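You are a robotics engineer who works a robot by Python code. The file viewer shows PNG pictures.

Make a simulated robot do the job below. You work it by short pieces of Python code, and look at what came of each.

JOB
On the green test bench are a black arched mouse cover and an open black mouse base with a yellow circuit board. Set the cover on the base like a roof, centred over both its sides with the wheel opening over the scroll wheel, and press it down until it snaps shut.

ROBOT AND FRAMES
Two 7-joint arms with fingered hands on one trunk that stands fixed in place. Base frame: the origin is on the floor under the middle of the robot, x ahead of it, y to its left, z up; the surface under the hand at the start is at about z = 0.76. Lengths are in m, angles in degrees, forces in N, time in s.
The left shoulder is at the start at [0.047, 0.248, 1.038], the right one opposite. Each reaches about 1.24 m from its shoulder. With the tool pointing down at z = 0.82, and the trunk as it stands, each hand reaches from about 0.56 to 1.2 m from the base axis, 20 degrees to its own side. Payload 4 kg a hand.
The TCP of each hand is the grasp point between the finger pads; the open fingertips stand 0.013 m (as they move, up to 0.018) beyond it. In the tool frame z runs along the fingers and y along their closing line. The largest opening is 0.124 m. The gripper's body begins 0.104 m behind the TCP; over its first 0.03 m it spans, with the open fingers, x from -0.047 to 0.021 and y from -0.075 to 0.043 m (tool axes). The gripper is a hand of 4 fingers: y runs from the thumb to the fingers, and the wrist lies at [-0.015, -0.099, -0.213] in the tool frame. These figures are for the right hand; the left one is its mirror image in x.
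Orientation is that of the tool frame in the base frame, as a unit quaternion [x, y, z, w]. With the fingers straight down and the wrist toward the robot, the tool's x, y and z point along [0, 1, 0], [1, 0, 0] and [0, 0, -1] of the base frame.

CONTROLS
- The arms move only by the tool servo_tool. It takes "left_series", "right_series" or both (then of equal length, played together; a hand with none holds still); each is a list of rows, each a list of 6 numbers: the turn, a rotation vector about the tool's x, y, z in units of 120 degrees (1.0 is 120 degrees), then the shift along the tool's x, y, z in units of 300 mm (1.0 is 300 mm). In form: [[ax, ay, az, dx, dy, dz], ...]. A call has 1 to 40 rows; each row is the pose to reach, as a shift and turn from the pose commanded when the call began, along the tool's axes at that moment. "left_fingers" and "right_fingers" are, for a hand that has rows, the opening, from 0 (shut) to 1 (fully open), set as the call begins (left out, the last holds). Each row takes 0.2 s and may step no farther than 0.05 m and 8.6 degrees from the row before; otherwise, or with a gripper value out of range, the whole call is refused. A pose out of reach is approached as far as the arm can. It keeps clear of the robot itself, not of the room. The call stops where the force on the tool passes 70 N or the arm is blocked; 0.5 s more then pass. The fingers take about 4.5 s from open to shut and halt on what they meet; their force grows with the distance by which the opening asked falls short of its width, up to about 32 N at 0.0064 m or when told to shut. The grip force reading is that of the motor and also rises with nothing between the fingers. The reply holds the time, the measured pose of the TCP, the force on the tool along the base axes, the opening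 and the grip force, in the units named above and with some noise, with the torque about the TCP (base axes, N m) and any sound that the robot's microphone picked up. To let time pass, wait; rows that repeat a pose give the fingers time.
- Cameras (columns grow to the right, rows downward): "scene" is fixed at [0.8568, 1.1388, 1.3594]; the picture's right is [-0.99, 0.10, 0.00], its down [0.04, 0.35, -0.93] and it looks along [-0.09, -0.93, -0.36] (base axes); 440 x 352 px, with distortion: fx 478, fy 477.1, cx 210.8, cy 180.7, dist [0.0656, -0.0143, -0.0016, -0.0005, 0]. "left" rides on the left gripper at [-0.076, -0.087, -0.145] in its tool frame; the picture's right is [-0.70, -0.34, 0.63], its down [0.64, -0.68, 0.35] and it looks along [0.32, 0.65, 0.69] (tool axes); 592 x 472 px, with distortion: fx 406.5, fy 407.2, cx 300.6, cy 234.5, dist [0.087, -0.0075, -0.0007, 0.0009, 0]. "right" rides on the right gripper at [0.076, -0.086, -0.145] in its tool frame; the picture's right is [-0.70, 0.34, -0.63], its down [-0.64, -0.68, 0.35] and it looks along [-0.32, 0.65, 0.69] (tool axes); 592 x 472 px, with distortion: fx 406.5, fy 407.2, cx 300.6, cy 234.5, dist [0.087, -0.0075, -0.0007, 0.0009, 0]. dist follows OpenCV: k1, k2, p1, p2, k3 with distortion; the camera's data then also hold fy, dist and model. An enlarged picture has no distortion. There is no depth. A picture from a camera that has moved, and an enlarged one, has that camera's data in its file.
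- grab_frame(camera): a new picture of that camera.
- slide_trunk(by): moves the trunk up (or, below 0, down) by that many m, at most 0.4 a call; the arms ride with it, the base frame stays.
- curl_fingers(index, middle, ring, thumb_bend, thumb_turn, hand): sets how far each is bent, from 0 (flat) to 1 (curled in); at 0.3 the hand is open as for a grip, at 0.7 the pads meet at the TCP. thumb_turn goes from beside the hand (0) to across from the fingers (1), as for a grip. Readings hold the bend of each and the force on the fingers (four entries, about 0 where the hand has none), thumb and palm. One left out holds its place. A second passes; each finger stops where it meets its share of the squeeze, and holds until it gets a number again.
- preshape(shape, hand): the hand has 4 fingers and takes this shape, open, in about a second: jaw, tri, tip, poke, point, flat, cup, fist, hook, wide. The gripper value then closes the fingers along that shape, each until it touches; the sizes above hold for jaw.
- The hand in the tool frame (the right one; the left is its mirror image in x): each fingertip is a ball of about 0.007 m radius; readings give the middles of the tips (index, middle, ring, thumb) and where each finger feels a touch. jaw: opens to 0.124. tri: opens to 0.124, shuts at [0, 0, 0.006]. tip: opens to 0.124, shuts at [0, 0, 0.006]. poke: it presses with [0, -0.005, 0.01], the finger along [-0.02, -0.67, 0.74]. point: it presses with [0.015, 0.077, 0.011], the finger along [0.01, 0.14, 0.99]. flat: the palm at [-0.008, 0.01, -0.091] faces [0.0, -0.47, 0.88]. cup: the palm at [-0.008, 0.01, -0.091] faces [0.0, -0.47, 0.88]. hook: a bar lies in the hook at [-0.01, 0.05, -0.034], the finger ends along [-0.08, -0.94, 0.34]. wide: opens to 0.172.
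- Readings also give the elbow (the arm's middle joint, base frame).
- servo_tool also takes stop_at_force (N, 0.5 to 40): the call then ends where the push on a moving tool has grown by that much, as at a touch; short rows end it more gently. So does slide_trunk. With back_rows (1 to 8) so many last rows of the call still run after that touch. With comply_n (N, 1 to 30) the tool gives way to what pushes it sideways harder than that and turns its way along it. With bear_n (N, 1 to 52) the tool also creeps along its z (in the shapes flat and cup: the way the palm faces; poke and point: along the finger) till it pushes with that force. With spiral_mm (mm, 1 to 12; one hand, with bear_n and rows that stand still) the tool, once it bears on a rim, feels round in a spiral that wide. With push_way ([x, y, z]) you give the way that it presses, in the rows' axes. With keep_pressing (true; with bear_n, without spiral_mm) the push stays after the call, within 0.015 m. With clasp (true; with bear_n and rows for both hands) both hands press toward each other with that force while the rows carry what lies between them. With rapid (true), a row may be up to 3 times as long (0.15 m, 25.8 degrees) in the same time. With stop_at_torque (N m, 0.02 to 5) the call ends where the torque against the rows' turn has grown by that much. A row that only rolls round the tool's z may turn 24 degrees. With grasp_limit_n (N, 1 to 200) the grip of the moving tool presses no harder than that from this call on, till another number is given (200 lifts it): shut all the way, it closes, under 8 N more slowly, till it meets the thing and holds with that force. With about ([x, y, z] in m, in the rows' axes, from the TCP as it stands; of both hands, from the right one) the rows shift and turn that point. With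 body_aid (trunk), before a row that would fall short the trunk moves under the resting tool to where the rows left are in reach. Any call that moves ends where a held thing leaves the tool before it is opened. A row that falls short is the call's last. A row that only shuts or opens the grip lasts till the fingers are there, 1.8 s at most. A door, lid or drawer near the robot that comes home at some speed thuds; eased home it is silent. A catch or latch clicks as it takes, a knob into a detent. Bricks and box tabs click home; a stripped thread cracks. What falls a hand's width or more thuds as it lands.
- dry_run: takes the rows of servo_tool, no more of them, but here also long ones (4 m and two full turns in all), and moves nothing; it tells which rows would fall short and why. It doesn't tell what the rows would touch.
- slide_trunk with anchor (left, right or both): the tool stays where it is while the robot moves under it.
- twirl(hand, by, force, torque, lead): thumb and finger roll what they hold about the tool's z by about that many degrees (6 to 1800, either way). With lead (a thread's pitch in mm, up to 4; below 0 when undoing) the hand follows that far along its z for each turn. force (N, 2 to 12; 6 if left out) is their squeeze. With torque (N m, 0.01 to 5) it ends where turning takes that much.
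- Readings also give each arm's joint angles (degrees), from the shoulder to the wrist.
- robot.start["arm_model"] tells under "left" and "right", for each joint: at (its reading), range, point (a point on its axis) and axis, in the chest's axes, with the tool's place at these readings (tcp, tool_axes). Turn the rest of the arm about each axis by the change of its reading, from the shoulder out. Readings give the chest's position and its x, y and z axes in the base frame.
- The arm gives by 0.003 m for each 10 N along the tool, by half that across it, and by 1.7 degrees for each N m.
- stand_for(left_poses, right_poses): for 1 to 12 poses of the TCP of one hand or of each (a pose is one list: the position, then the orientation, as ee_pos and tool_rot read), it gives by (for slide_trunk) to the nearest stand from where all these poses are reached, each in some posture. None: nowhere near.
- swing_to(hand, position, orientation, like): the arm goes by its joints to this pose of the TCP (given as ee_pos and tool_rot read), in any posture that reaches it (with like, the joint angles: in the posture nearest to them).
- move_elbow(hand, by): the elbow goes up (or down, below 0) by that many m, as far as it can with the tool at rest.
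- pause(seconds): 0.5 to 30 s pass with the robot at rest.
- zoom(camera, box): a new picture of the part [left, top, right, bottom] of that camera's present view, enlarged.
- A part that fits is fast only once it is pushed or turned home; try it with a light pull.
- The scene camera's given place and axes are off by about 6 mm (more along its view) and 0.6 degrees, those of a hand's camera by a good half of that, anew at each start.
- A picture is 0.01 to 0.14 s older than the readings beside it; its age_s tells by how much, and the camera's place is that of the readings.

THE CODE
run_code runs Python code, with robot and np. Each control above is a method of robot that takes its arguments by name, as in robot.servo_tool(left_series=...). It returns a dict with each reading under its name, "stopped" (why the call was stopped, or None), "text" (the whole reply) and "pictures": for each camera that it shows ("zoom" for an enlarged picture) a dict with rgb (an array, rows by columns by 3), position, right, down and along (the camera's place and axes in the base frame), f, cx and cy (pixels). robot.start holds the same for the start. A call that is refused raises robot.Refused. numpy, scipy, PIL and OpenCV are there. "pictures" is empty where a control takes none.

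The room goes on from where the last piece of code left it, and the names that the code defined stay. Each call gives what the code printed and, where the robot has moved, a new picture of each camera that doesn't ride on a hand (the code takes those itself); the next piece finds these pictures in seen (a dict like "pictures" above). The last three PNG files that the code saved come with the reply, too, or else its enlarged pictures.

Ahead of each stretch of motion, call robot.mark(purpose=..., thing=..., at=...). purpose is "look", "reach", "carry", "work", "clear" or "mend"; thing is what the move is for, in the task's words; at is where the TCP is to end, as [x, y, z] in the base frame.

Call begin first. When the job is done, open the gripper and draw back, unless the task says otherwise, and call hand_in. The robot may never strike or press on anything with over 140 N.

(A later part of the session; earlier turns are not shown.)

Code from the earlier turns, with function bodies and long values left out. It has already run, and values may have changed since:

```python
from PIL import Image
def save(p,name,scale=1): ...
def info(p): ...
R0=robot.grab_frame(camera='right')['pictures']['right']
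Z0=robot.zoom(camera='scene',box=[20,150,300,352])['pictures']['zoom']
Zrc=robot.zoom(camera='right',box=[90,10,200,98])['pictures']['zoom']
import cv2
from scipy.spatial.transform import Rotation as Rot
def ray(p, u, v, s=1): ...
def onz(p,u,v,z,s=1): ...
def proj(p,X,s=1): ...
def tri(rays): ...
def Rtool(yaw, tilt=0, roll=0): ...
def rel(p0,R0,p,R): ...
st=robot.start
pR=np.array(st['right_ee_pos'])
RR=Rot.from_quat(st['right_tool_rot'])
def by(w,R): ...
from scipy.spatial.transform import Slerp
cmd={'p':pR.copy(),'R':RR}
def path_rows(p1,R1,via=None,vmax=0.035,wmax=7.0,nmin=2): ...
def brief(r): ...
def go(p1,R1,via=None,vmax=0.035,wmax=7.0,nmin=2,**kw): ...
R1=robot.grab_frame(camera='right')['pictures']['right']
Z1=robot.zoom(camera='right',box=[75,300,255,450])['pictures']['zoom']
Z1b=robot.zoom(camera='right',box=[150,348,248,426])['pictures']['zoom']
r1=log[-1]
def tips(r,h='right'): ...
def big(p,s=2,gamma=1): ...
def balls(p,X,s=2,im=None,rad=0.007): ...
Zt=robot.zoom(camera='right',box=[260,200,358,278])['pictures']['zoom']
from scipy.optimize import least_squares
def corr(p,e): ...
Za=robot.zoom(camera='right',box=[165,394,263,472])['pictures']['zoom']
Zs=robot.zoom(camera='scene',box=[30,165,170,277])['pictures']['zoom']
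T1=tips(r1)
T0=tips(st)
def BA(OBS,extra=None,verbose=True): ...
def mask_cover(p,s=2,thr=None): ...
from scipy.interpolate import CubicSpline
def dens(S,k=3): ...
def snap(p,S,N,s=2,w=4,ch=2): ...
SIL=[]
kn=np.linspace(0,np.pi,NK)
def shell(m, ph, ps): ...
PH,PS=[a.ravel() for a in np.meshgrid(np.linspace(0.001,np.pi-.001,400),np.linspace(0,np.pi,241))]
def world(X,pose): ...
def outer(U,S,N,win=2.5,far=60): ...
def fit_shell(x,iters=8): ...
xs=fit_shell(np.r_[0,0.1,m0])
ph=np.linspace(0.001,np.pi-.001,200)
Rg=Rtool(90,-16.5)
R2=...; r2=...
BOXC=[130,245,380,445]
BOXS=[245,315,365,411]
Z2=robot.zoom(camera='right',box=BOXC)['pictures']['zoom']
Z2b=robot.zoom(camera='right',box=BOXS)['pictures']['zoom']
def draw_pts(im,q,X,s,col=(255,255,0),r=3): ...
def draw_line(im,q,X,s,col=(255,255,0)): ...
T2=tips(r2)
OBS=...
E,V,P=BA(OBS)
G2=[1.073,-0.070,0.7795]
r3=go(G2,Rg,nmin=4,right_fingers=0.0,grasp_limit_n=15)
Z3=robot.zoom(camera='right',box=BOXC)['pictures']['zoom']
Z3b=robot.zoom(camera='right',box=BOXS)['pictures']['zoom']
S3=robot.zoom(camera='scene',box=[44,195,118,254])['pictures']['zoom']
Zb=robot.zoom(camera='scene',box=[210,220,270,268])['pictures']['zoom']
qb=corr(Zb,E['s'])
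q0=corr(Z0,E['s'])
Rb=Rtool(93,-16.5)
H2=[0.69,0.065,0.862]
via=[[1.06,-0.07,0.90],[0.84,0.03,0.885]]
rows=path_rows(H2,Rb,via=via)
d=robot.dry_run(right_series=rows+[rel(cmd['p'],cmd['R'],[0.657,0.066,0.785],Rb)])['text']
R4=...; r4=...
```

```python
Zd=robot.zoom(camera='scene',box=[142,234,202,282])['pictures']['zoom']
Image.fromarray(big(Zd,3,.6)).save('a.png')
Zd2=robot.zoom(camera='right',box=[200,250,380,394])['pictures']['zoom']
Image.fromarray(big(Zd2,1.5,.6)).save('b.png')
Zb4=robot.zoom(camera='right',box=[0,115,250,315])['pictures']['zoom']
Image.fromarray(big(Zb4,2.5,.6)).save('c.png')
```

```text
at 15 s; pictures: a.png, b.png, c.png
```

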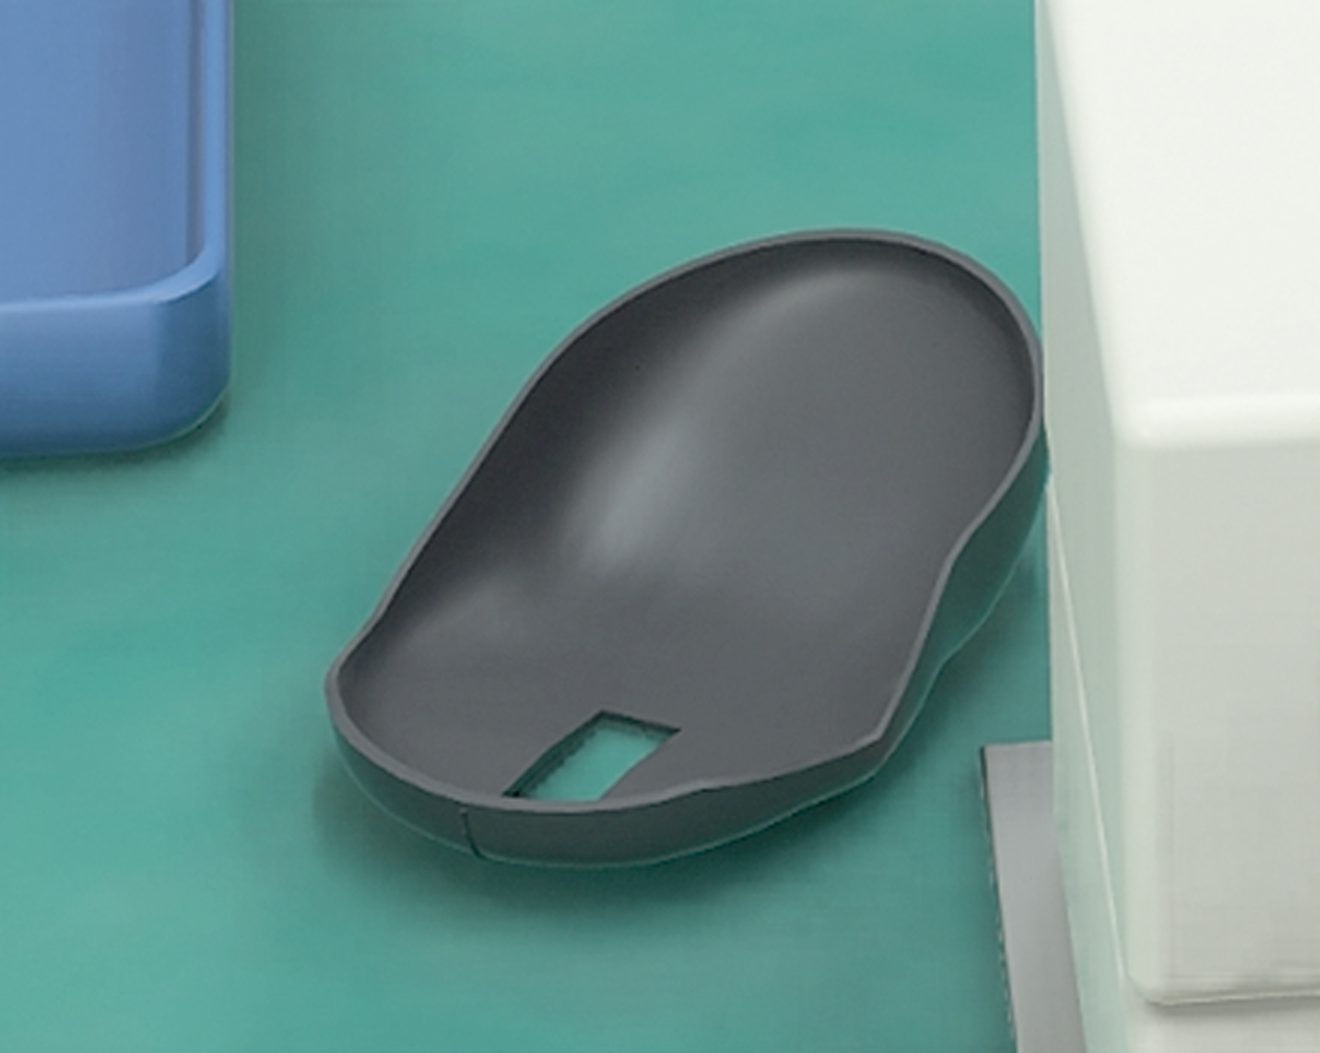

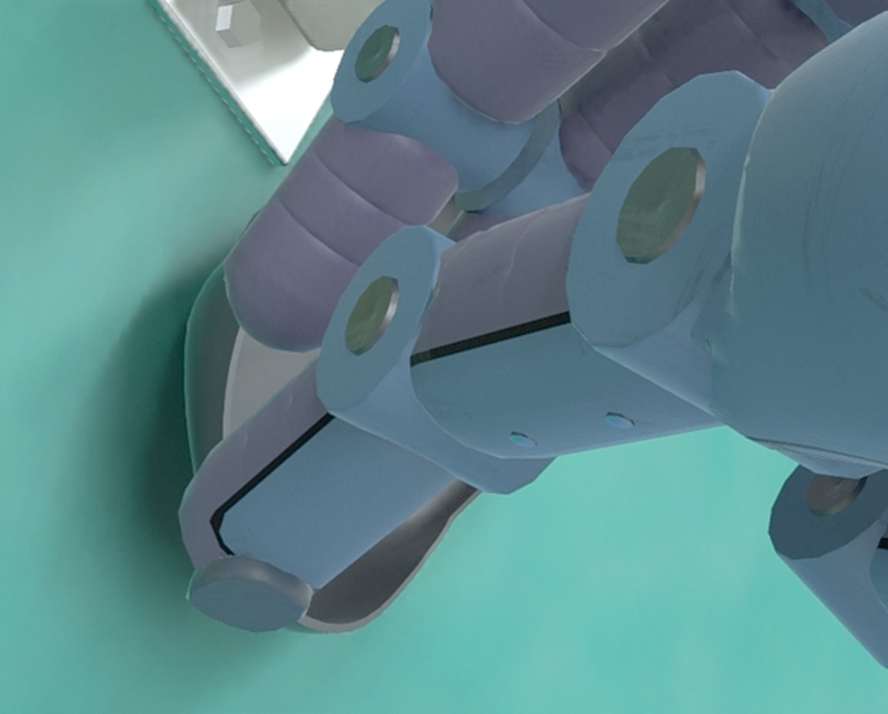

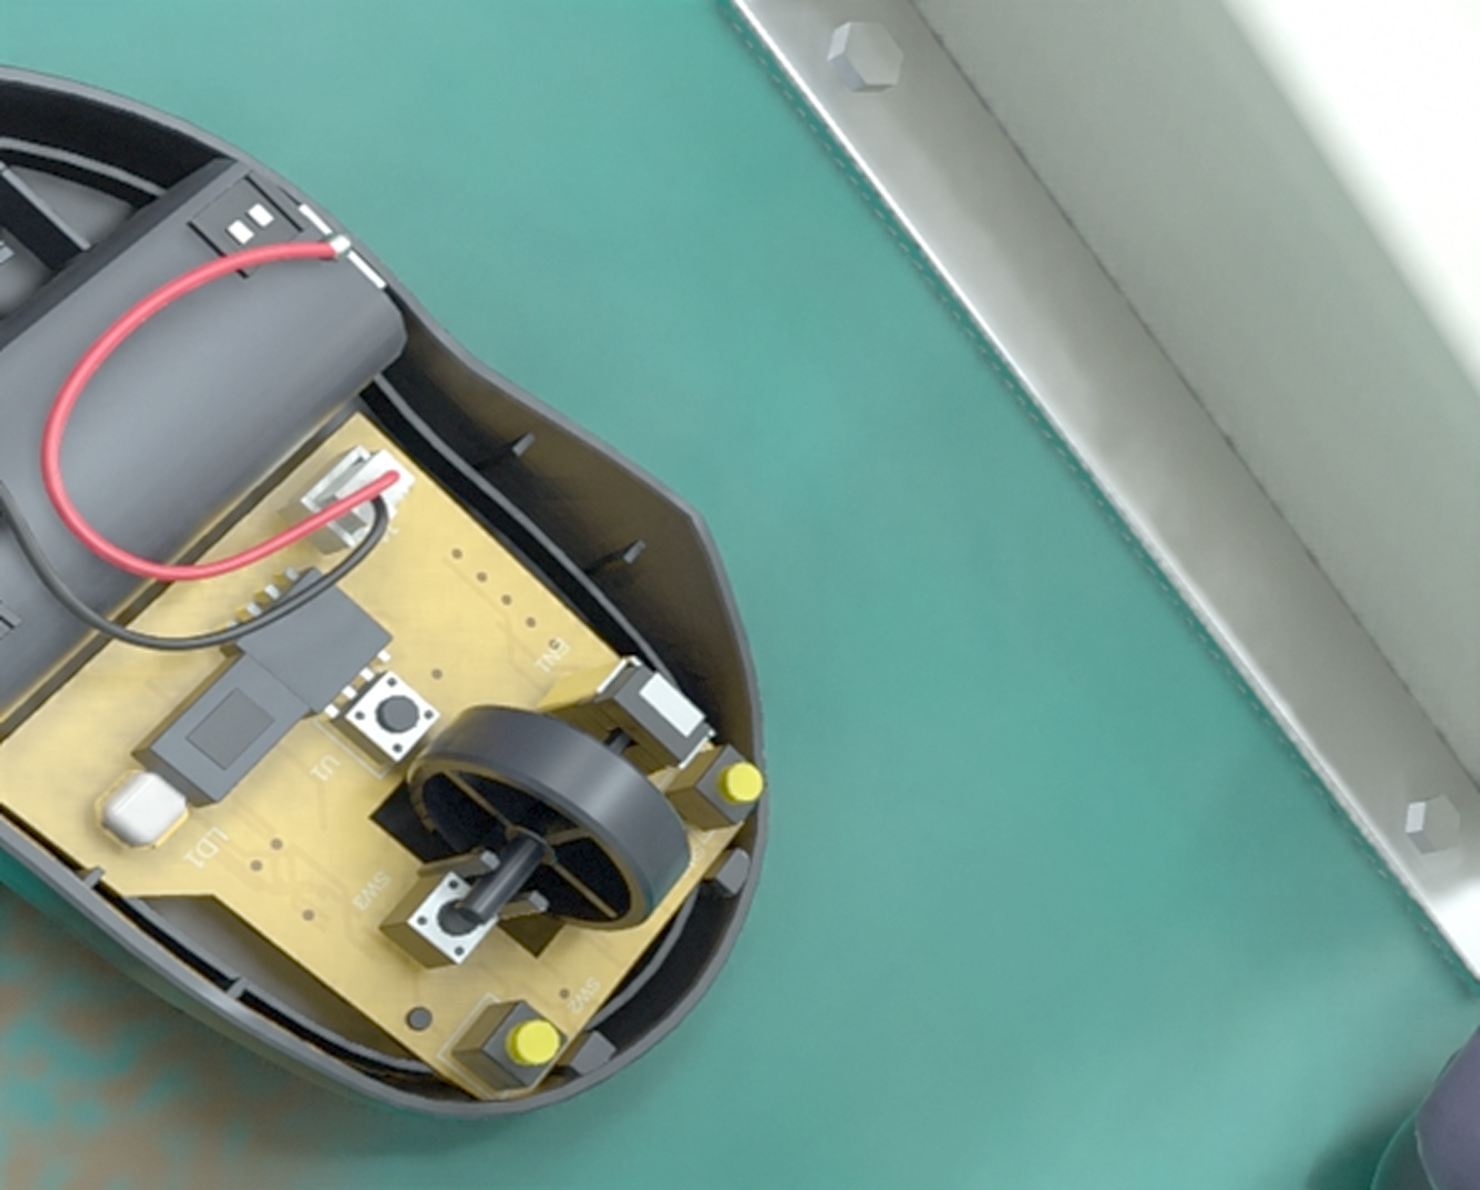

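```python
rimD=np.array([(325,690),(335,660),(360,632),(378,605),(400,570),(440,515),(480,455),(520,395),(560,348),(620,298),(690,262),(770,237),(850,229),(920,236),(980,263),(1020,305),(1043,360),(1043,420),(1020,470),(985,520),(955,562),(935,615),(910,680),(885,738),(830,762),(770,778),(705,792),(650,805),(590,812),(520,812),(465,806),(410,785),(360,752),(332,720)],float)
domeD=np.array([(1030,540),(990,615),(945,665),(910,725),(870,780),(760,826),(660,860),(570,868),(480,856),(400,820),(350,775)],float)
def normals(S):
    T=np.gradient(S,axis=0);T/=np.linalg.norm(T,axis=1)[:,None];return np.stack([T[:,1],-T[:,0]],1)
domeH=np.array([(193,470),(186,420),(184,360),(192,305),(222,265)],float)
rimH=np.array([(482,495),(452,525),(425,570),(385,615),(340,633),(300,628),(223,430),(225,380),(238,335)],float)
def curve_dist(U,S):
    A=U[:-1];B=U[1:];D=B-A;L=(D*D).sum(1)+1e-12;out=[]
    for a in S:
        t=np.clip(((a-A)*D).sum(1)/L,0,1);R_=a-(A+t[:,None]*D);d=np.linalg.norm(R_,axis=1);i=d.argmin()
        out.append(d[i]*np.sign(D[i,0]*R_[i,1]-D[i,1]*R_[i,0]))
    return np.array(out)
def rim(m):
    return np.vstack([shell(m,ph,0*ph),shell(m,ph[::-1],0*ph+np.pi)])
def place(X,t): return Rot.from_euler('ZYX',t[3:6],degrees=True).apply(X/1000)+t[:3]/1000
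qd=corr(Zd,E['s']);qh=corr(Zd2,E['r'])
M=shell(xs[2:],PH,PS);RIM=rim(xs[2:])
t=np.array([830,130,783,60,10,180.])
for it in range(5):
    W=place(M,t);i1=outer(proj(qd,W,3),domeD,normals(domeD),far=200);i2=outer(proj(qh,W,1.5),domeH,normals(domeH),far=200);low=W[:,2].argmin()
    def f(t):
        w=1 if it else 0
        return np.r_[curve_dist(proj(qd,place(RIM,t),3),rimD)/9,(proj(qd,place(RIM[199],t),3)[0]-(466,808))/9,
          w*((proj(qd,place(M[i1],t),3)-domeD)*normals(domeD)).sum(1)/9,w*((proj(qh,place(M[i2],t),1.5)-domeH)*normals(domeH)).sum(1)/12,
          w*curve_dist(proj(qh,place(RIM,t),1.5),rimH)/12,(place(M[low],t)[2]-.761)*1000/2]
    sol=least_squares(f,t);t=sol.x;print(t,sol.cost,place(M,t)[:,2].min())
tD=t.copy()
im=big(Zd,3,.6);draw_line(im,qd,place(RIM,t),3);draw_line(im,qd,place(shell(xs[2:],ph,0*ph+np.pi/2),t),3,(255,100,0));Image.fromarray(im).save('a.png')
im=big(Zd2,1.5,.6);draw_line(im,qh,place(RIM,t),1.5);draw_line(im,qh,place(shell(xs[2:],ph,0*ph+np.pi/2),t),1.5,(255,100,0));Image.fromarray(im).save('b.png')
pp=np.linspace(0.001,1.2,13);C=place(shell(xs[2:],pp,0*pp+np.pi/2),t);D=np.gradient(C,axis=0)
print(np.c_[C,np.degrees(np.arctan2(np.linalg.norm(D[:,:2],axis=1),-D[:,2]))])
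```

```text
[826.5344 121.4437 785.041   59.0464   9.1512 180.1142] 2.362863967442499 0.7612426500229137
[826.1107 114.8423 781.4014  58.4966   9.3112 179.5795] 6.307013107512691 0.7575588348527065
[826.1294 114.9786 781.4887  58.5403   9.3043 179.6491] 6.177439780378724 0.7576529478386463
[826.1295 114.9794 781.4894  58.5397   9.3041 179.6467] 6.181789343293065 0.7576535302976983
[826.1296 114.9792 781.4893  58.5398   9.304  179.6465] 6.181516425088284 0.7576533593355752
[[ 0.8068  0.0834  0.7891  3.7466]
 [ 0.8067  0.0833  0.7864  2.2174]
 [ 0.807   0.0836  0.7838 15.0952]
 [ 0.8075  0.0844  0.7815 28.1093]
 [ 0.8082  0.0856  0.7793 38.9124]
 [ 0.8093  0.0873  0.7772 45.9172]
 [ 0.8105  0.0894  0.7751 49.0434]
 [ 0.812   0.0918  0.7727 50.0335]
 [ 0.8137  0.0945  0.77   51.1625]
 [ 0.8156  0.0975  0.7673 53.6354]
 [ 0.8176  0.1008  0.7646 57.6904]
 [ 0.8198  0.1044  0.7622 63.1373]
 [ 0.8222  0.1082  0.7602 66.1538]]
at 15 s; pictures: a.png, b.png
```

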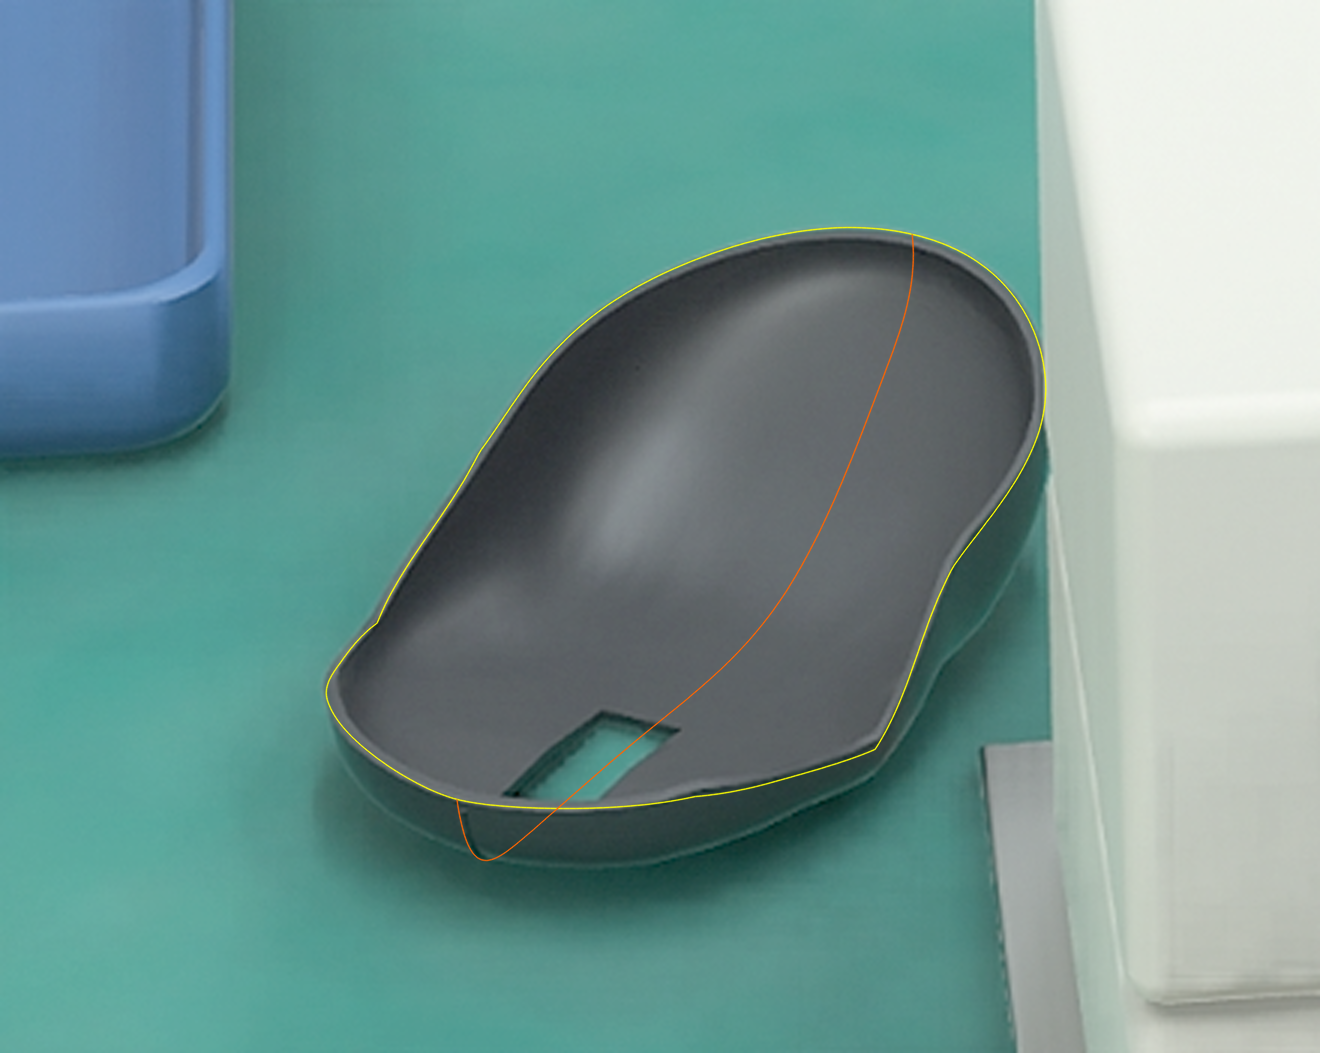

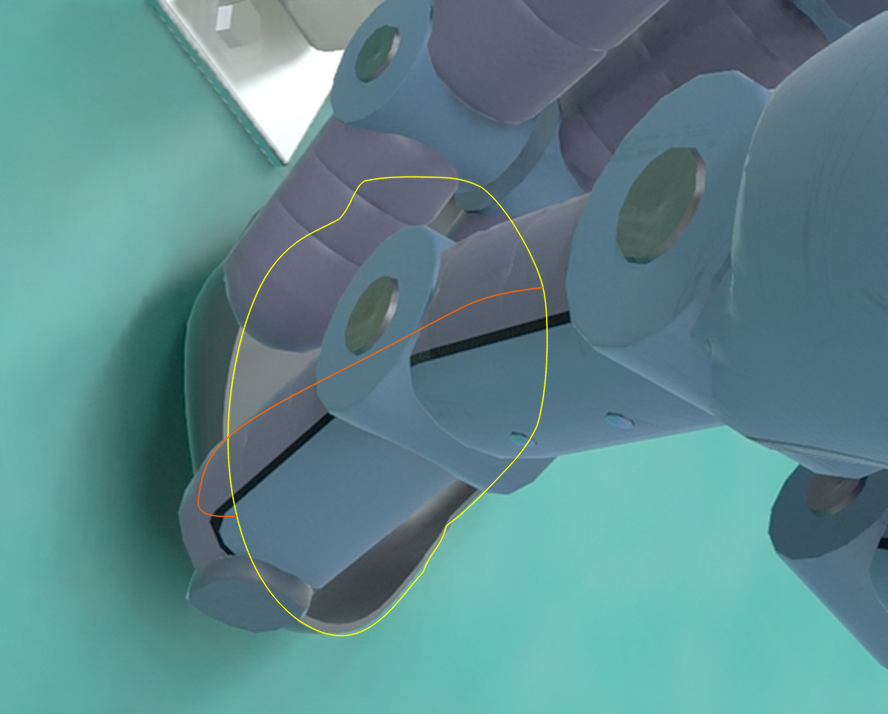

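```python
ms=[]
for r_,p in ((st,R0),(r1,R1),(r2,R2),(r3,Z3),(r4,R4)):
    Rq=Rot.from_quat(r_['right_tool_rot']);Rc=Rq.inv()*Rot.from_matrix(np.stack([p['right'],p['down'],p['along']],1))
    ms.append((Rq.inv().apply(p['position']-np.array(r_['right_ee_pos'])),Rc))
MP=np.mean([m[0] for m in ms],0);MR=Rot.concatenate([m[1] for m in ms]).mean()
for m in ms: print((m[0]-MP)*1000,(m[1]*MR.inv()).as_rotvec(degrees=True))
Zt4=robot.zoom(camera='right',box=[100,0,380,224])['pictures']['zoom'];Image.fromarray(big(Zt4,2.5,1.3)).save('a.png')
St4=robot.zoom(camera='scene',box=[186,240,286,320])['pictures']['zoom'];Image.fromarray(big(St4,3,1)).save('b.png')
Sb4=robot.zoom(camera='scene',box=[210,220,270,268])['pictures']['zoom'];Image.fromarray(big(Sb4,4,.6)[300:1100]).save('c.png')
print(np.abs(Sb4['rgb'].astype(float)-Zb['rgb'])[100:240].mean())
```

```text
[-0.9476 -0.2468 -0.262 ] [-0.0502 -0.0553  0.0437]
[-0.6136  0.8759  0.6091] [ 0.0006 -0.1377  0.0424]
[0.2114 0.0219 1.0368] [0.1228 0.0548 0.0218]
[ 0.818  -0.6423 -1.0502] [-0.0347  0.0352  0.0612]
[ 0.5319 -0.0087 -0.3337] [-0.0386  0.103  -0.169 ]
6.201352813852814
at 15 s; pictures: a.png, b.png, c.png
```

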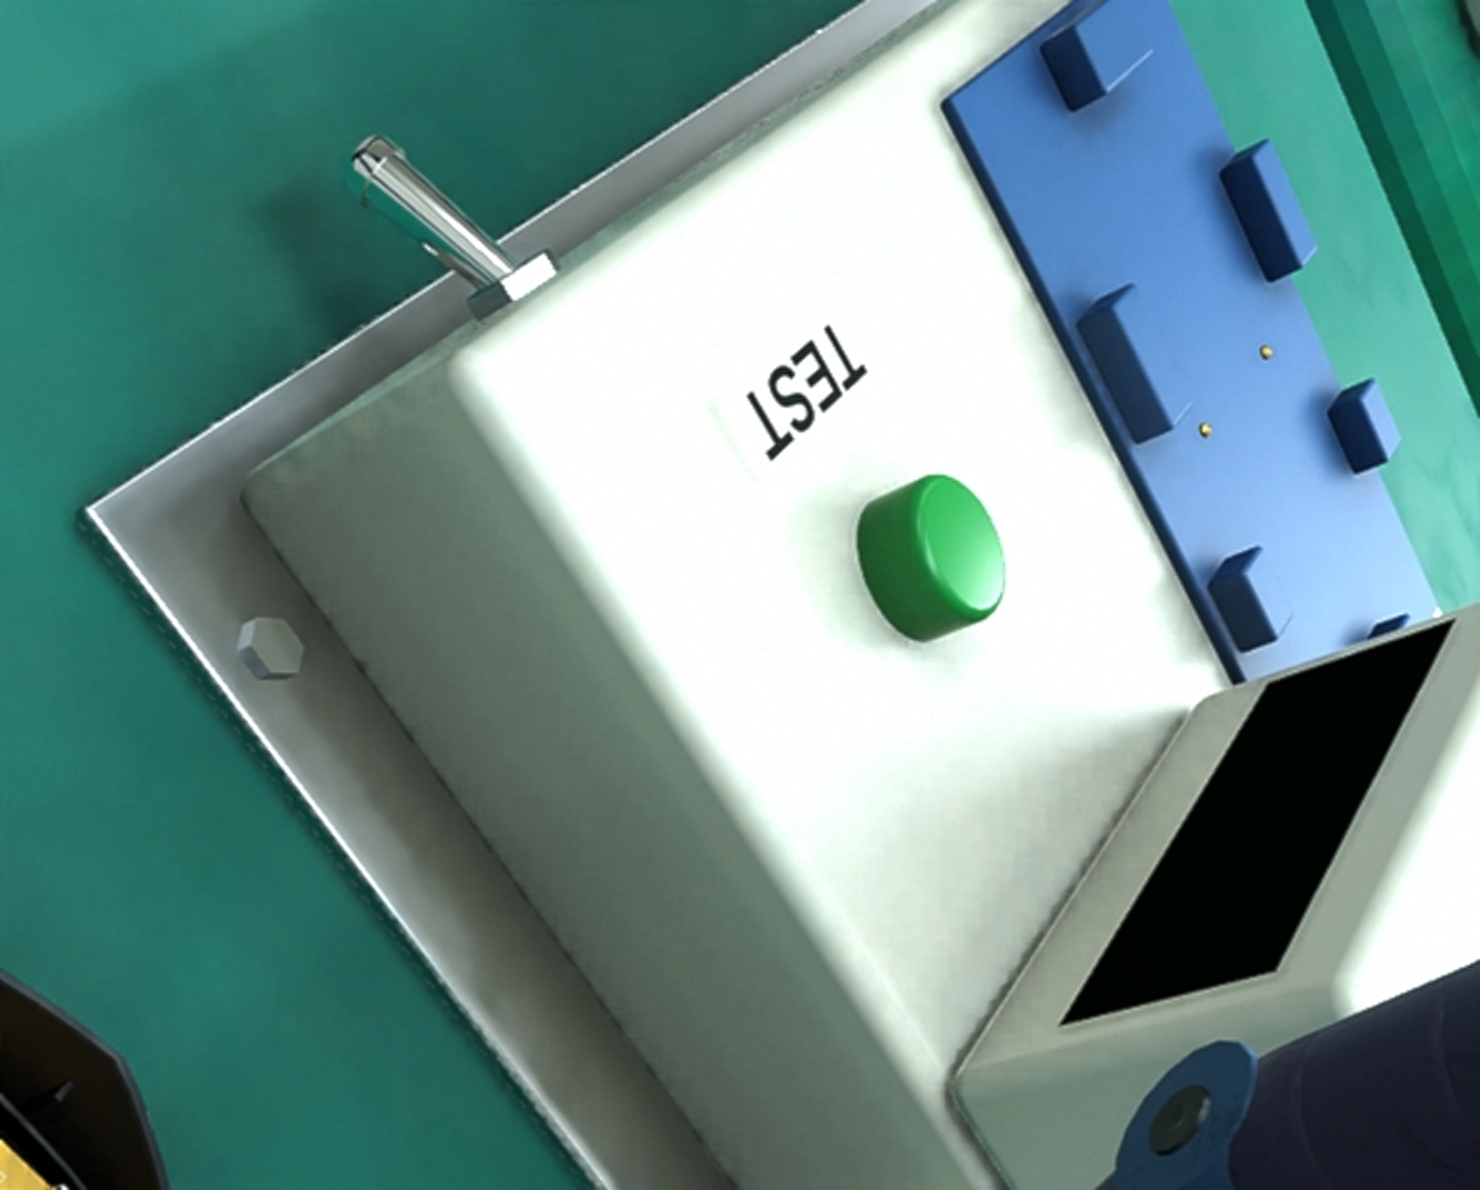

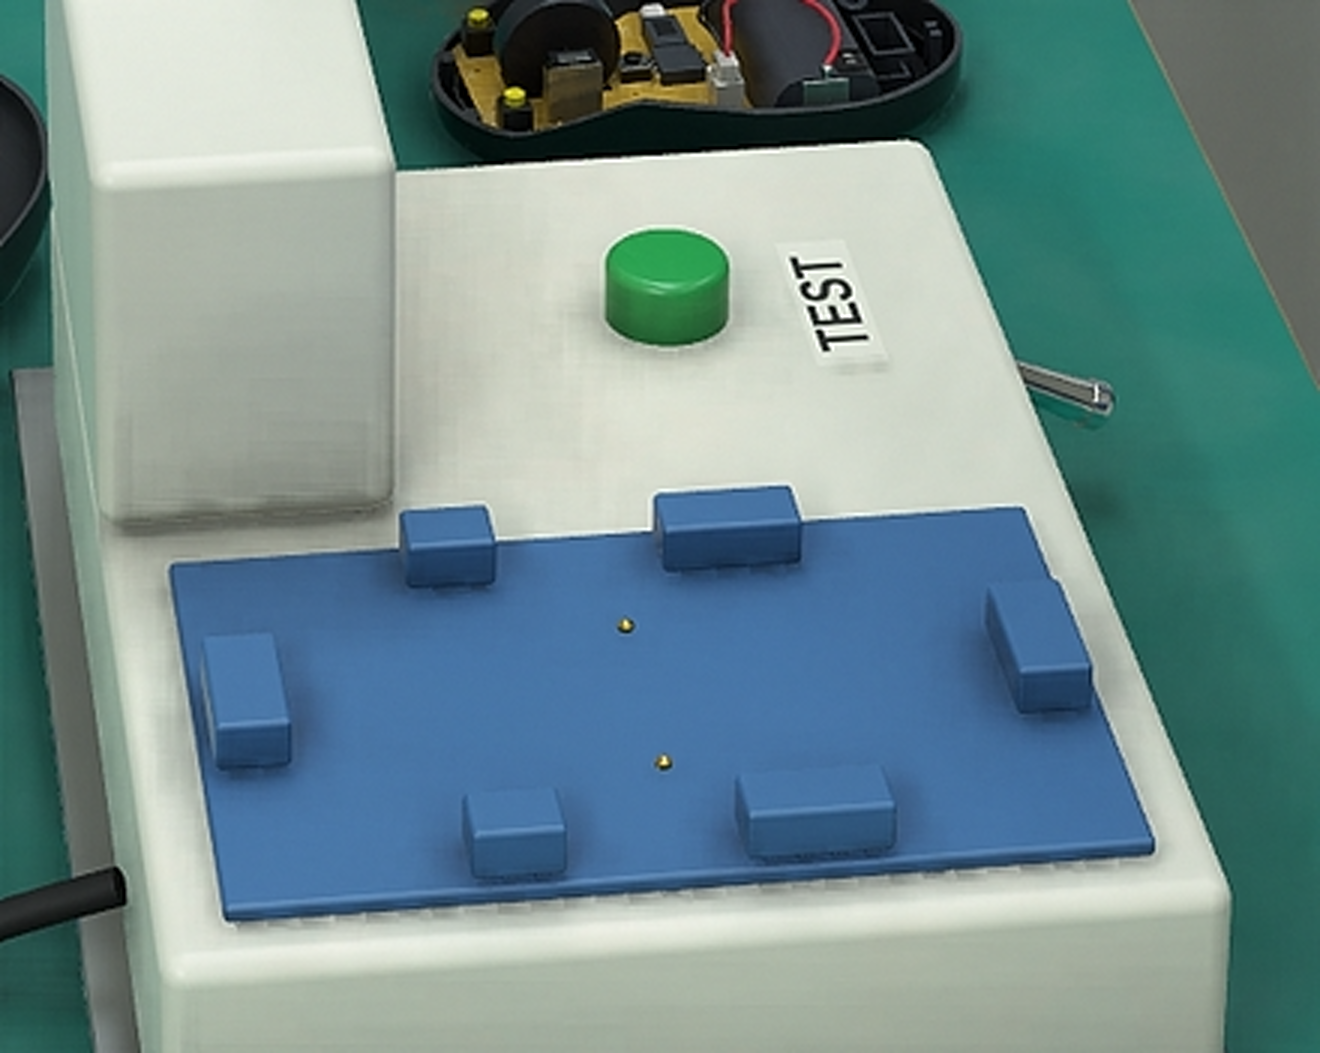

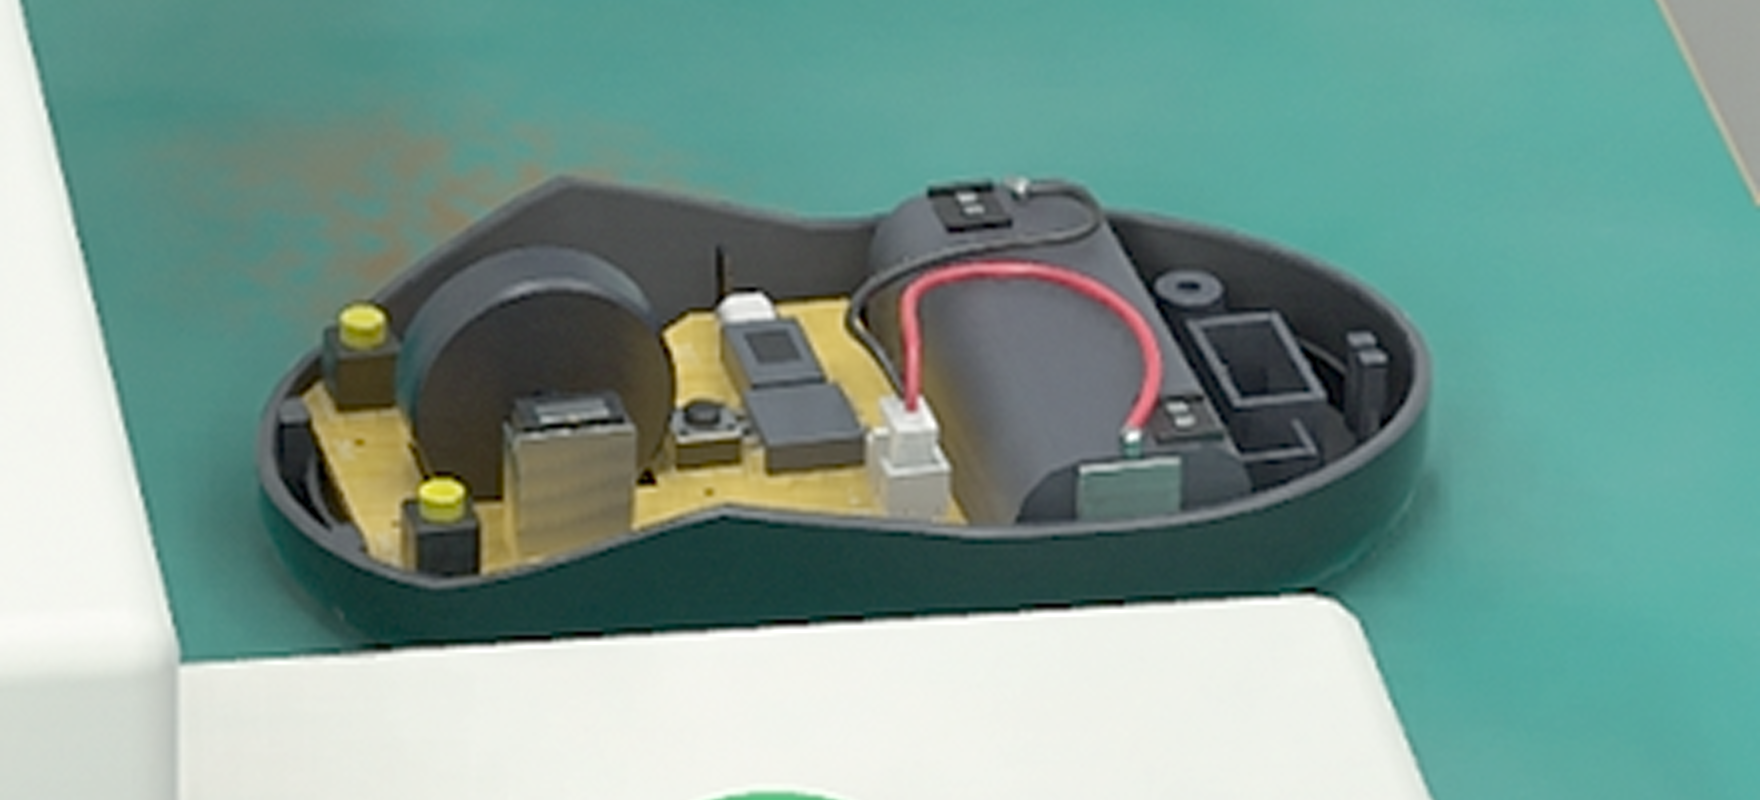

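```python
def toolpose(r_,p=None):
    Rq=Rot.from_quat(r_['right_tool_rot'])
    if p is not None:
        raw=p.get('raw',p)
        Rc=Rot.from_matrix(np.stack([raw['right'],raw['down'],raw['along']],1))*MR.inv()
        Rq=Rot.concatenate([Rq,Rc]).mean()
    return np.array(r_['right_ee_pos']),Rq
def fixcam(p,r_):
    if 'raw' not in p: p['raw']={k:np.array(p[k]) for k in ('position','right','down','along')}
    t_,Rq=toolpose(r_,p)
    p['position']=t_+Rq.apply(MP);p['right'],p['down'],p['along']=(Rq*MR).as_matrix().T
    return p
for r_,ps in ((st,(R0,Zrc)),(r1,(R1,Z1,Z1b,Zt,Za)),(r2,(R2,Z2,Z2b)),(r3,(Z3,Z3b)),(r4,(R4,Zd2,Zb4,Zt4))):
    for p in ps: fixcam(p,r_)
def tips2(r_,p):
    t_,Rq=toolpose(r_,p);return t_+Rq.apply(np.array(r_['right_fingertips']))
T0[:]=tips2(st,R0);T1[:]=tips2(r1,R1);T2[:]=tips2(r2,R2)
for n,a,b in (('pin1',(1205,430),(626,626)),('pin2',(1266,352),(664,763)),('blue',(947,103),(1023,508)),('btn',(962,545),(667,257))):
    OBS+=[(Zt4,'r',4,2.5,a,n,.0003),(St4,'s',None,3,b,n,.0003)]
OBS+=[(Zd2,'r',4,1.5,(286,161),'plate',.0003),(Zd,'s',None,3,(983,746),'plate',.0003)]
for n,a,b in (('bYL',(744,783),(442,787)),('bYR',(538,1042),(362,615)),('bDPI',(399,714),(704,706)),('bSold',(341,244),(1131,738)),('bChip',(230,727),(770,646)),('bPkL',(702,513),(724,814)),('bEnc',(672,704),(567,712)),('bW1',(261,214),(1185,720)),('bW2',(240,231),(1181,706))):
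    OBS+=[(Zb4,'r',4,2.5,a,n,.0002),(Sb4,'s',None,4,b,n,.0003)]
def BA(OBS,extra=None,verbose=True):
    names=sorted({o[5] for o in OBS if isinstance(o[5],str)})
    views=sorted({o[2] for o in OBS if o[2] is not None})
    X0=[tri([ray(o[0],*o[4],o[3]) for o in OBS if isinstance(o[5],str) and o[5]==n])[0] for n in names]
    x0=np.concatenate([np.zeros(12+6*len(views)),np.ravel(X0)])
    tc=MR.inv().apply(-MP)
    def unpack(x):
        E={'s':x[:6],'r':x[6:12]};V={v:x[12+6*i:18+6*i] for i,v in enumerate(views)};V[None]=np.zeros(6)
        P=dict(zip(names,x[12+6*len(views):].reshape(-1,3)));return E,V,P
    def f(x):
        E,V,P=unpack(x);res=[];cache={}
        for p,c,v,s,uv,X,sg in OBS:
            k=(id(p),v)
            if k not in cache: cache[k]=corr(p,E[c]+V[v])
            q=cache[k];X=P[X] if isinstance(X,str) else X
            d=(X-q['position'])@q['along']
            res+=list((proj(q,X,s)[0]-uv)*d/(p['f']*s)/sg)
        res+=list(E['s']/[.008,.008,.008,.005,.005,.01])+list(E['r']/[.005,.005,.005,.003,.003,.004])
        for v in views: res+=list(V[v][:3]/.0012)+list((V[v][3:]+np.cross(V[v][:3],tc))/.00025)
        if extra: res+=list(extra(P))
        return np.array(res)
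    sol=least_squares(f,x0,x_scale=1e-3)
    E,V,P=unpack(sol.x);C=np.sqrt(np.diag(np.linalg.inv(sol.jac.T@sol.jac)));_,_,SP=unpack(C)
    if verbose:
        print('cost',sol.cost,'n',len(sol.fun)-len(x0));print(E,C[:12])
        for n in names: print(n,P[n],SP[n])
        for i,o in enumerate(OBS):
            if np.abs(sol.fun[2*i:2*i+2]).max()>2: print('big',i,o[1],o[2],o[5],sol.fun[2*i:2*i+2])
    return E,V,P
ex=lambda P:[(P['bYL'][2]-P['bYR'][2])/.0001,(P['pin1'][2]-P['pin2'][2])/.0001]
E,V,P=BA(OBS,ex);print(V)
d=P['bYL']-P['bYR'];print('yaw',np.degrees(np.arctan2(-d[0],d[1])));d=(P['bYL']+P['bYR'])/2-P['bDPI'];print(np.degrees(np.arctan2(d[1],d[0])))
```

```text
cost 19.26414448134751 n 65
{'s': array([ 0.0021,  0.011 ,  0.0112, -0.001 ,  0.0006,  0.0037]), 'r': array([-0.001 ,  0.0062,  0.0022,  0.0019, -0.0036, -0.0016])} [0.0012 0.0011 0.0011 0.0014 0.0015 0.0017 0.0016 0.0021 0.0015 0.0006
 0.0004 0.0006]
bChip [0.6701 0.0525 0.7713] [0.0004 0.0004 0.0005]
bDPI [0.6782 0.0635 0.7718] [0.0004 0.0005 0.0005]
bEnc [0.6923 0.0788 0.7803] [0.0004 0.0005 0.0005]
bPkL [0.6817 0.0955 0.7788] [0.0004 0.0005 0.0005]
bSold [0.6446 0.0861 0.7784] [0.0004 0.0005 0.0005]
bW1 [0.6392 0.0826 0.778 ] [0.0004 0.0005 0.0005]
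bW2 [0.6393 0.0802 0.778 ] [0.0004 0.0005 0.0005]
bYL [0.7039 0.0815 0.7754] [0.0004 0.0004 0.0005]
bYR [0.7064 0.0497 0.7754] [0.0004 0.0004 0.0005]
blue [0.6534 0.2927 0.812 ] [0.0004 0.0008 0.0005]
btn [0.6986 0.2234 0.8208] [0.0004 0.0007 0.0004]
cFL [ 1.1213 -0.0661  0.7781] [0.0005 0.0004 0.0005]
cFR [ 1.1215 -0.0759  0.778 ] [0.0005 0.0004 0.0004]
cRL [ 1.0982 -0.0662  0.7835] [0.0005 0.0004 0.0005]
cRR [ 1.0985 -0.0759  0.7832] [0.0005 0.0004 0.0005]
cS [ 1.0679 -0.071   0.7881] [0.0004 0.0004 0.0004]
card1 [ 0.7313 -0.2799  0.7637] [0.0006 0.0009 0.0011]
ink [ 0.9993 -0.3882  0.7784] [0.0011 0.0016 0.0013]
pin1 [0.721  0.3201 0.8137] [0.0004 0.0008 0.0005]
pin2 [0.7212 0.3563 0.8137] [0.0005 0.0009 0.0005]
plate [0.8048 0.1503 0.7632] [0.0004 0.0005 0.0005]
{0: array([-0.0001,  0.0007,  0.0001, -0.    , -0.    ,  0.    ]), 1: array([-0.0004,  0.    , -0.0004,  0.0001,  0.0001, -0.    ]), 2: array([ 0.0001, -0.0001,  0.    , -0.0001, -0.0002,  0.0001]), 4: array([ 0.0004, -0.0002,  0.0004,  0.    , -0.0001, -0.0001]), None: array([0., 0., 0., 0., 0., 0.])}
yaw 4.4757650581950035
4.575275947634875
at 15 s; pictures: none, as the robot has not moved
```

```python
NK=15;kn_old=kn.copy();kn=np.linspace(0,np.pi,NK);mo=xs[2:].copy()
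# m: xc,a, w(NK), t(NK), ex(3), ez(8), n(5)
def shell(m,ph,ps):
    xc,a=m[0],m[1];x=xc-a*np.cos(ph);o=2+2*NK
    w=np.sin(ph)*CubicSpline(kn,m[2:2+NK])(ph)
    x1,x2,x3=m[o:o+3];ez=m[o+3:o+11]
    e=np.interp(x,[xc-a,(xc-a+x1)/2,x1,(x1+x2)/2,x2,(x2+x3)/2,x3,xc+a],ez)
    e0=np.interp(x,[xc-a,xc+a],[ez[0],ez[-1]])
    t=e0+np.sin(ph)*CubicSpline(kn,m[2+NK:2+2*NK])(ph)
    n=np.clip(np.interp(ph,np.linspace(0,np.pi,5),m[o+11:o+16]),1.5,8)
    c=np.cos(ps);s=np.abs(np.sin(ps));r=(np.abs(c)**n+s**n)**(-1/n)
    return np.stack([x,w*r*c,e+(t-e)*r*s],-1)
e_=mo[27:32]
m0=np.r_[mo[:2],CubicSpline(kn_old,mo[2:13])(kn),CubicSpline(kn_old,mo[13:24])(kn),mo[24:27],e_[0],(e_[0]+e_[1])/2,e_[1],(e_[1]+e_[2])/2,e_[2],(e_[2]+e_[3])/2,e_[3],e_[4],np.ones(5)*3.3]
def opencurve(p,S,s,k=2,ch=2,w=4):
    S=np.array(S,float);t=np.r_[0,np.cumsum(np.linalg.norm(np.diff(S,axis=0),axis=1))]
    cs=CubicSpline(t,S,bc_type='natural');tt=np.linspace(0,t[-1],k*len(S));T=cs(tt,1);T/=np.linalg.norm(T,axis=1)[:,None]
    N=np.stack([T[:,1],-T[:,0]],1);S,g=snap(p,cs(tt),N,s,w,ch);return S,N,g
SV=[(p,c,v,2,'A',S,N,g) for p,c,v,S,N,g in SIL]
SV+=[(Z2,'r',2,2,'A')+opencurve(Z2,[(330,665),(270,595),(228,505),(205,390),(212,270),(250,160),(320,90),(400,58),(480,53),(560,66),(650,97),(710,145),(765,198),(810,270),(850,318)],2),
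(Z2,'r',2,2,'A')+opencurve(Z2,[(888,780),(862,845),(820,895),(760,924),(700,925)],2),
(Zd,'s',None,3,'D')+opencurve(Zd,domeD,3,ch=1),(Zd2,'r',4,1.5,'D')+opencurve(Zd2,domeH,1.5,ch=1)]
RV=[(Zd,'s',None,3,'D',rimD),(Zd2,'r',4,1.5,'D',rimH)]
d=(P['cFL']+P['cFR'])/2-P['cS'];tA0=np.array([P['cS'][0]*1000,P['cS'][1]*1000,765,np.degrees(np.arctan2(d[1],d[0])),0,0])
x=np.r_[tA0,tD,m0];CK=('cS','cRL','cRR','cFL','cFR')
for it in range(6):
    M=shell(x[12:],PH,PS);TT={'A':x[:6],'D':x[6:12]};cs=[]
    for p,c,v,s,k,S,N,g in SV:
        q=corr(p,E[c]+V[v]);cs.append((q,s,k,outer(proj(q,place(M,TT[k]),s),S,N),S,N,g))
    top=[np.linalg.norm(place(M,TT['A'])[:,:2]-P[k][:2],axis=1).argmin() for k in CK]
    rq=[corr(p,E[c]+V[v]) for p,c,v,s,k,S in RV]
    def f(x):
        m=x[12:];TT={'A':x[:6],'D':x[6:12]};res=[]
        for q,s,k,i,S,N,g in cs:
            X=place(shell(m,PH[i],PS[i]),TT[k]);d=(X-q['position'])@q['along']
            res+=list(((proj(q,X,s)-S)*N).sum(1)*d/(s*q['f'])*1000/np.where(g>0,.2,.5))
        RIM=rim(m)
        for q,(p,c,v,s,k,S) in zip(rq,RV):
            X=place(RIM,TT[k]);d=(X.mean(0)-q['position'])@q['along']
            res+=list(curve_dist(proj(q,X,s),S)*d/(s*q['f'])*1000/.25)
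        res+=list((proj(rq[0],place(RIM[199],TT['D']),3)[0]-(466,808))/3)
        X=place(shell(m,PH[top],PS[top]),TT['A']);res+=[(X[j,2]-P[k][2])*1000/.2 for j,k in enumerate(CK)]
        res+=list(np.diff(m[2:2+NK],2)/3)+list(np.diff(m[2+NK:2+2*NK],2)/3)+list((m-m0)/10)+list((x[:6]-tA0)/[.01,.15,.01,.2,.01,.2])+list(np.diff(m[-5:])/.5)
        return np.array(res)
    sol=least_squares(f,x,loss='soft_l1',max_nfev=10,x_scale=1.0);x=sol.x
print(sol.cost,len(sol.fun));tA=x[:6];tD=x[6:12];mC=x[12:];print(tA,tD,mC)
M=shell(mC,PH,PS);RIM=rim(mC);print('low A',place(M,tA)[:,2].min(),'low D',place(M,tD)[:,2].min())
pp=np.linspace(0.001,np.pi-.001,25);print(np.c_[shell(mC,pp,0*pp),shell(mC,pp,0*pp+np.pi/2)[:,2]])
pp=np.linspace(0.001,1.2,13);C=place(shell(mC,pp,0*pp+np.pi/2),tD);D=np.gradient(C,axis=0)
print(np.c_[C,np.degrees(np.arctan2(np.linalg.norm(D[:,:2],axis=1),-D[:,2]))])
```

```text
120.62585327377167 500
[1067.876   -71.0022  765.        0.2809   -0.       -0.3695] [827.1793 114.9759 783.2927  59.7407   7.8355 179.7821] [14.6627 52.4779 36.0478 35.5542 35.4708 35.2834 34.6732 33.1362 30.7096
 29.7804 31.9648 33.7163 34.9918 37.2822 38.0918 30.8444 23.0574 23.3294
 21.5517 20.2469 20.354  22.7944 23.8249 24.3555 21.7322 19.7236 18.0592
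 17.7806 19.4263 22.6287 29.5173 38.4319  9.2905 33.6019 57.1953 -1.0486
  1.1362  1.8403  5.9591  9.4354  4.9459  0.6335  0.8082  3.5108  3.6155
  3.777   3.508   2.9217]
low A 0.7639459068702281 low D 0.7593747970397984
[[-37.8152   0.036   -1.0486  -1.0253]
 [-37.36     4.6889  -1.0064   1.8846]
 [-36.0158   9.2236  -0.8817   4.5086]
 [-33.8055  13.604   -0.6767   6.8808]
 [-30.767   17.7385  -0.3948   9.0963]
 [-26.9522  21.5113  -0.0409  11.4707]
 [-22.4262  24.8021   0.3789  14.4643]
 [-17.2665  27.4478   0.8575  17.5267]
 [-11.5611  29.2618   1.217   19.8237]
 [ -5.4076  30.076    1.4009  21.79  ]
 [  1.0889  30.033    1.5951  23.2752]
 [  7.8173  29.7031   1.7963  23.0453]
 [ 14.6627  29.7804   3.6606  21.612 ]
 [ 21.5081  30.6247   5.9768  20.2774]
 [ 28.2365  31.2436   7.901   18.8844]
 [ 34.733   30.8421   9.0049  17.2438]
 [ 40.8865  29.5406   6.6631  15.7198]
 [ 46.5919  27.6598   4.5096  14.5098]
 [ 51.7516  25.4738   2.6235  13.5673]
 [ 56.2776  22.8455   0.969   12.5611]
 [ 60.0924  19.2951   0.6844  11.3072]
 [ 63.1309  14.177    0.7378   9.9322]
 [ 65.3411   8.4208   0.7766   8.0774]
 [ 66.6854   3.554    0.8002   5.1524]
 [ 67.1406   0.0231   0.8082   0.8466]]
[[ 0.8084  0.0827  0.7895  1.086 ]
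 [ 0.8084  0.0827  0.7872  5.8612]
 [ 0.8086  0.0831  0.785  19.737 ]
 [ 0.8091  0.084   0.783  32.1196]
 [ 0.8099  0.0853  0.7809 41.7682]
 [ 0.8109  0.0871  0.779  47.925 ]
 [ 0.8122  0.0892  0.7769 49.8757]
 [ 0.8137  0.0917  0.7744 49.0943]
 [ 0.8153  0.0945  0.7716 49.8953]
 [ 0.8171  0.0976  0.7687 54.7832]
 [ 0.8191  0.101   0.7663 60.8658]
 [ 0.8213  0.1047  0.7641 64.1517]
 [ 0.8236  0.1086  0.762  64.8918]]
at 15 s; pictures: none, as the robot has not moved
```

```python
AM=robot.start['arm_model']['right'];AT=np.array(AM['at']);RNG=np.array(AM['range'])
CP=np.array(r4['chest position']);CA=np.array(r4['chest axes']).T
def fk(q):
    Rm=np.eye(3);tm=np.zeros(3);pts=[];axs=[]
    for i in range(7):
        p_=np.array(AM['point'][i]);a_=np.array(AM['axis'][i]);a_=a_/np.linalg.norm(a_)
        pts.append(CP+CA@(Rm@p_+tm));axs.append(CA@Rm@a_)
        Ri=Rot.from_rotvec(a_*np.radians(q[i]-AT[i])).as_matrix();tm=tm+Rm@(p_-Ri@p_);Rm=Rm@Ri
    return CP+CA@(Rm@np.array(AM['tcp'])+tm),Rot.from_matrix(CA@Rm@np.array(AM['tool_axes']).T),np.array(pts),np.array(axs)
def ik(q,p,R):
    q=np.array(q,float)
    for i in range(40):
        t_,Rq,pts,axs=fk(q);e=np.r_[p-t_,(R*Rq.inv()).as_rotvec()]
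        if np.linalg.norm(e)<1e-4: break
        J=np.vstack([np.cross(axs,t_-pts).T,axs.T]);dq=J.T@np.linalg.solve(J@J.T+1e-4*np.eye(6),e)
        q=np.clip(q+np.degrees(dq)*min(1,0.05/np.abs(dq).max()),RNG[:,0],RNG[:,1])
    return q,np.linalg.norm(e)
def sim(q,poses,show=1):
    for i,(p,R) in enumerate(poses):
        q,e=ik(q,np.array(p),R);_,_,pts,_=fk(q)
        if show and (i%show==0 or i==len(poses)-1): print(i,np.round(q),'elbow',pts[3].round(3),'wrist',pts[5].round(3),round(e,4))
    return q
def lin(p0,R0,p1,R1,n):
    sl=Slerp([0,1],Rot.concatenate([R0,R1]));return [(np.array(p0)*(1-s)+np.array(p1)*s,sl(s)) for s in np.linspace(0,1,n+1)[1:]]
q=sim(st['right_joint angles'],lin(pR,RR,*toolpose(r1),20),20);print(r1['right_joint angles'],r1['right_elbow'])
q=sim(r3['right_joint angles'],lin(*toolpose(r3),*toolpose(r4),20),20);print(r4['right_joint angles'],r4['right_elbow'])
def Rpinch(head,lean):  # tool z leans forward (along heading) by lean from straight down; fingers ahead/above
    return Rtool(head,0,-lean)
Rp=Rpinch(59.7,42);print(Rp.as_matrix())
PP=np.array([0.8109,0.0871,0.779])+Rp.apply([0,0.004,-0.006]);print(PP)
qp=sim(r4['right_joint angles'],lin(*toolpose(r4),PP,Rp,12),3)
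q0=corr(Z0,E['s']);print('table edge',onz(q0,878,502,.76,2),onz(q0,690,110,.76,2),'laptop',onz(q0,462,135,.77,2),onz(q0,630,130,.77,2),'card',onz(q0,585,233,.761,2),onz(q0,665,226,.761,2))
qs=corr(Zs,E['s']);print('tray',onz(qs,1140,835,.76,3),onz(qs,1142,350,.782,3),onz(qs,1142,770,.782,3))
```

```text
0 [ 92.  47. -61. 106.  61. -89.  46.] elbow [ 0.421 -0.608  1.001] wrist [ 0.692 -0.259  1.195] 0.0
19 [ 91.  17. -61.  51.  90. -71. -69.] elbow [ 0.55  -0.367  0.978] wrist [ 0.976 -0.168  1.084] 0.0
[91.0, 17.5, -59.5, 53.4, 88.9, -71.7, -67.3] [0.5478, -0.3749, 0.9767]
0 [ 89.  11. -60.  38.  91. -70. -77.] elbow [ 0.556 -0.315  0.952] wrist [ 1.011 -0.163  0.993] 0.0
19 [ 84.  28. -64. 102.  81. -70. -29.] elbow [ 0.508 -0.46   0.922] wrist [ 0.704 -0.049  1.079] 0.0
[84.5, 28.0, -64.3, 102.9, 80.8, -70.5, -28.3] [0.5053, -0.4644, 0.9259]
[[-0.8634  0.3749  0.3376]
 [ 0.5045  0.6416  0.5777]
 [ 0.      0.6691 -0.7431]]
[0.8104 0.0862 0.7861]
0 [ 82.  28. -63. 102.  80. -67. -28.] elbow [ 0.502 -0.464  0.908] wrist [ 0.707 -0.058  1.065] 0.0
3 [ 76.  29. -60. 102.  77. -57. -24.] elbow [ 0.483 -0.474  0.866] wrist [ 0.714 -0.081  1.02 ] 0.0
6 [ 70.  30. -57. 102.  74. -47. -19.] elbow [ 0.46  -0.478  0.822] wrist [ 0.716 -0.098  0.97 ] 0.0
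9 [ 64.  29. -54. 101.  70. -37. -14.] elbow [ 0.436 -0.473  0.776] wrist [ 0.716 -0.107  0.916] 0.0
11 [ 59.  28. -52. 100.  67. -30. -11.] elbow [ 0.418 -0.464  0.745] wrist [ 0.714 -0.108  0.878] 0.0
table edge [0.575  0.2979 0.76  ] [ 0.5688 -0.4783  0.76  ] laptop [ 0.8321 -0.406   0.77  ] [ 0.6494 -0.3971  0.77  ] card [ 0.7248 -0.1557  0.761 ] [ 0.6477 -0.1617  0.761 ]
tray [0.8868 0.066  0.76  ] [ 0.885  -0.2125  0.782 ] [0.8852 0.0706 0.782 ]
at 15 s; pictures: none, as the robot has not moved
```

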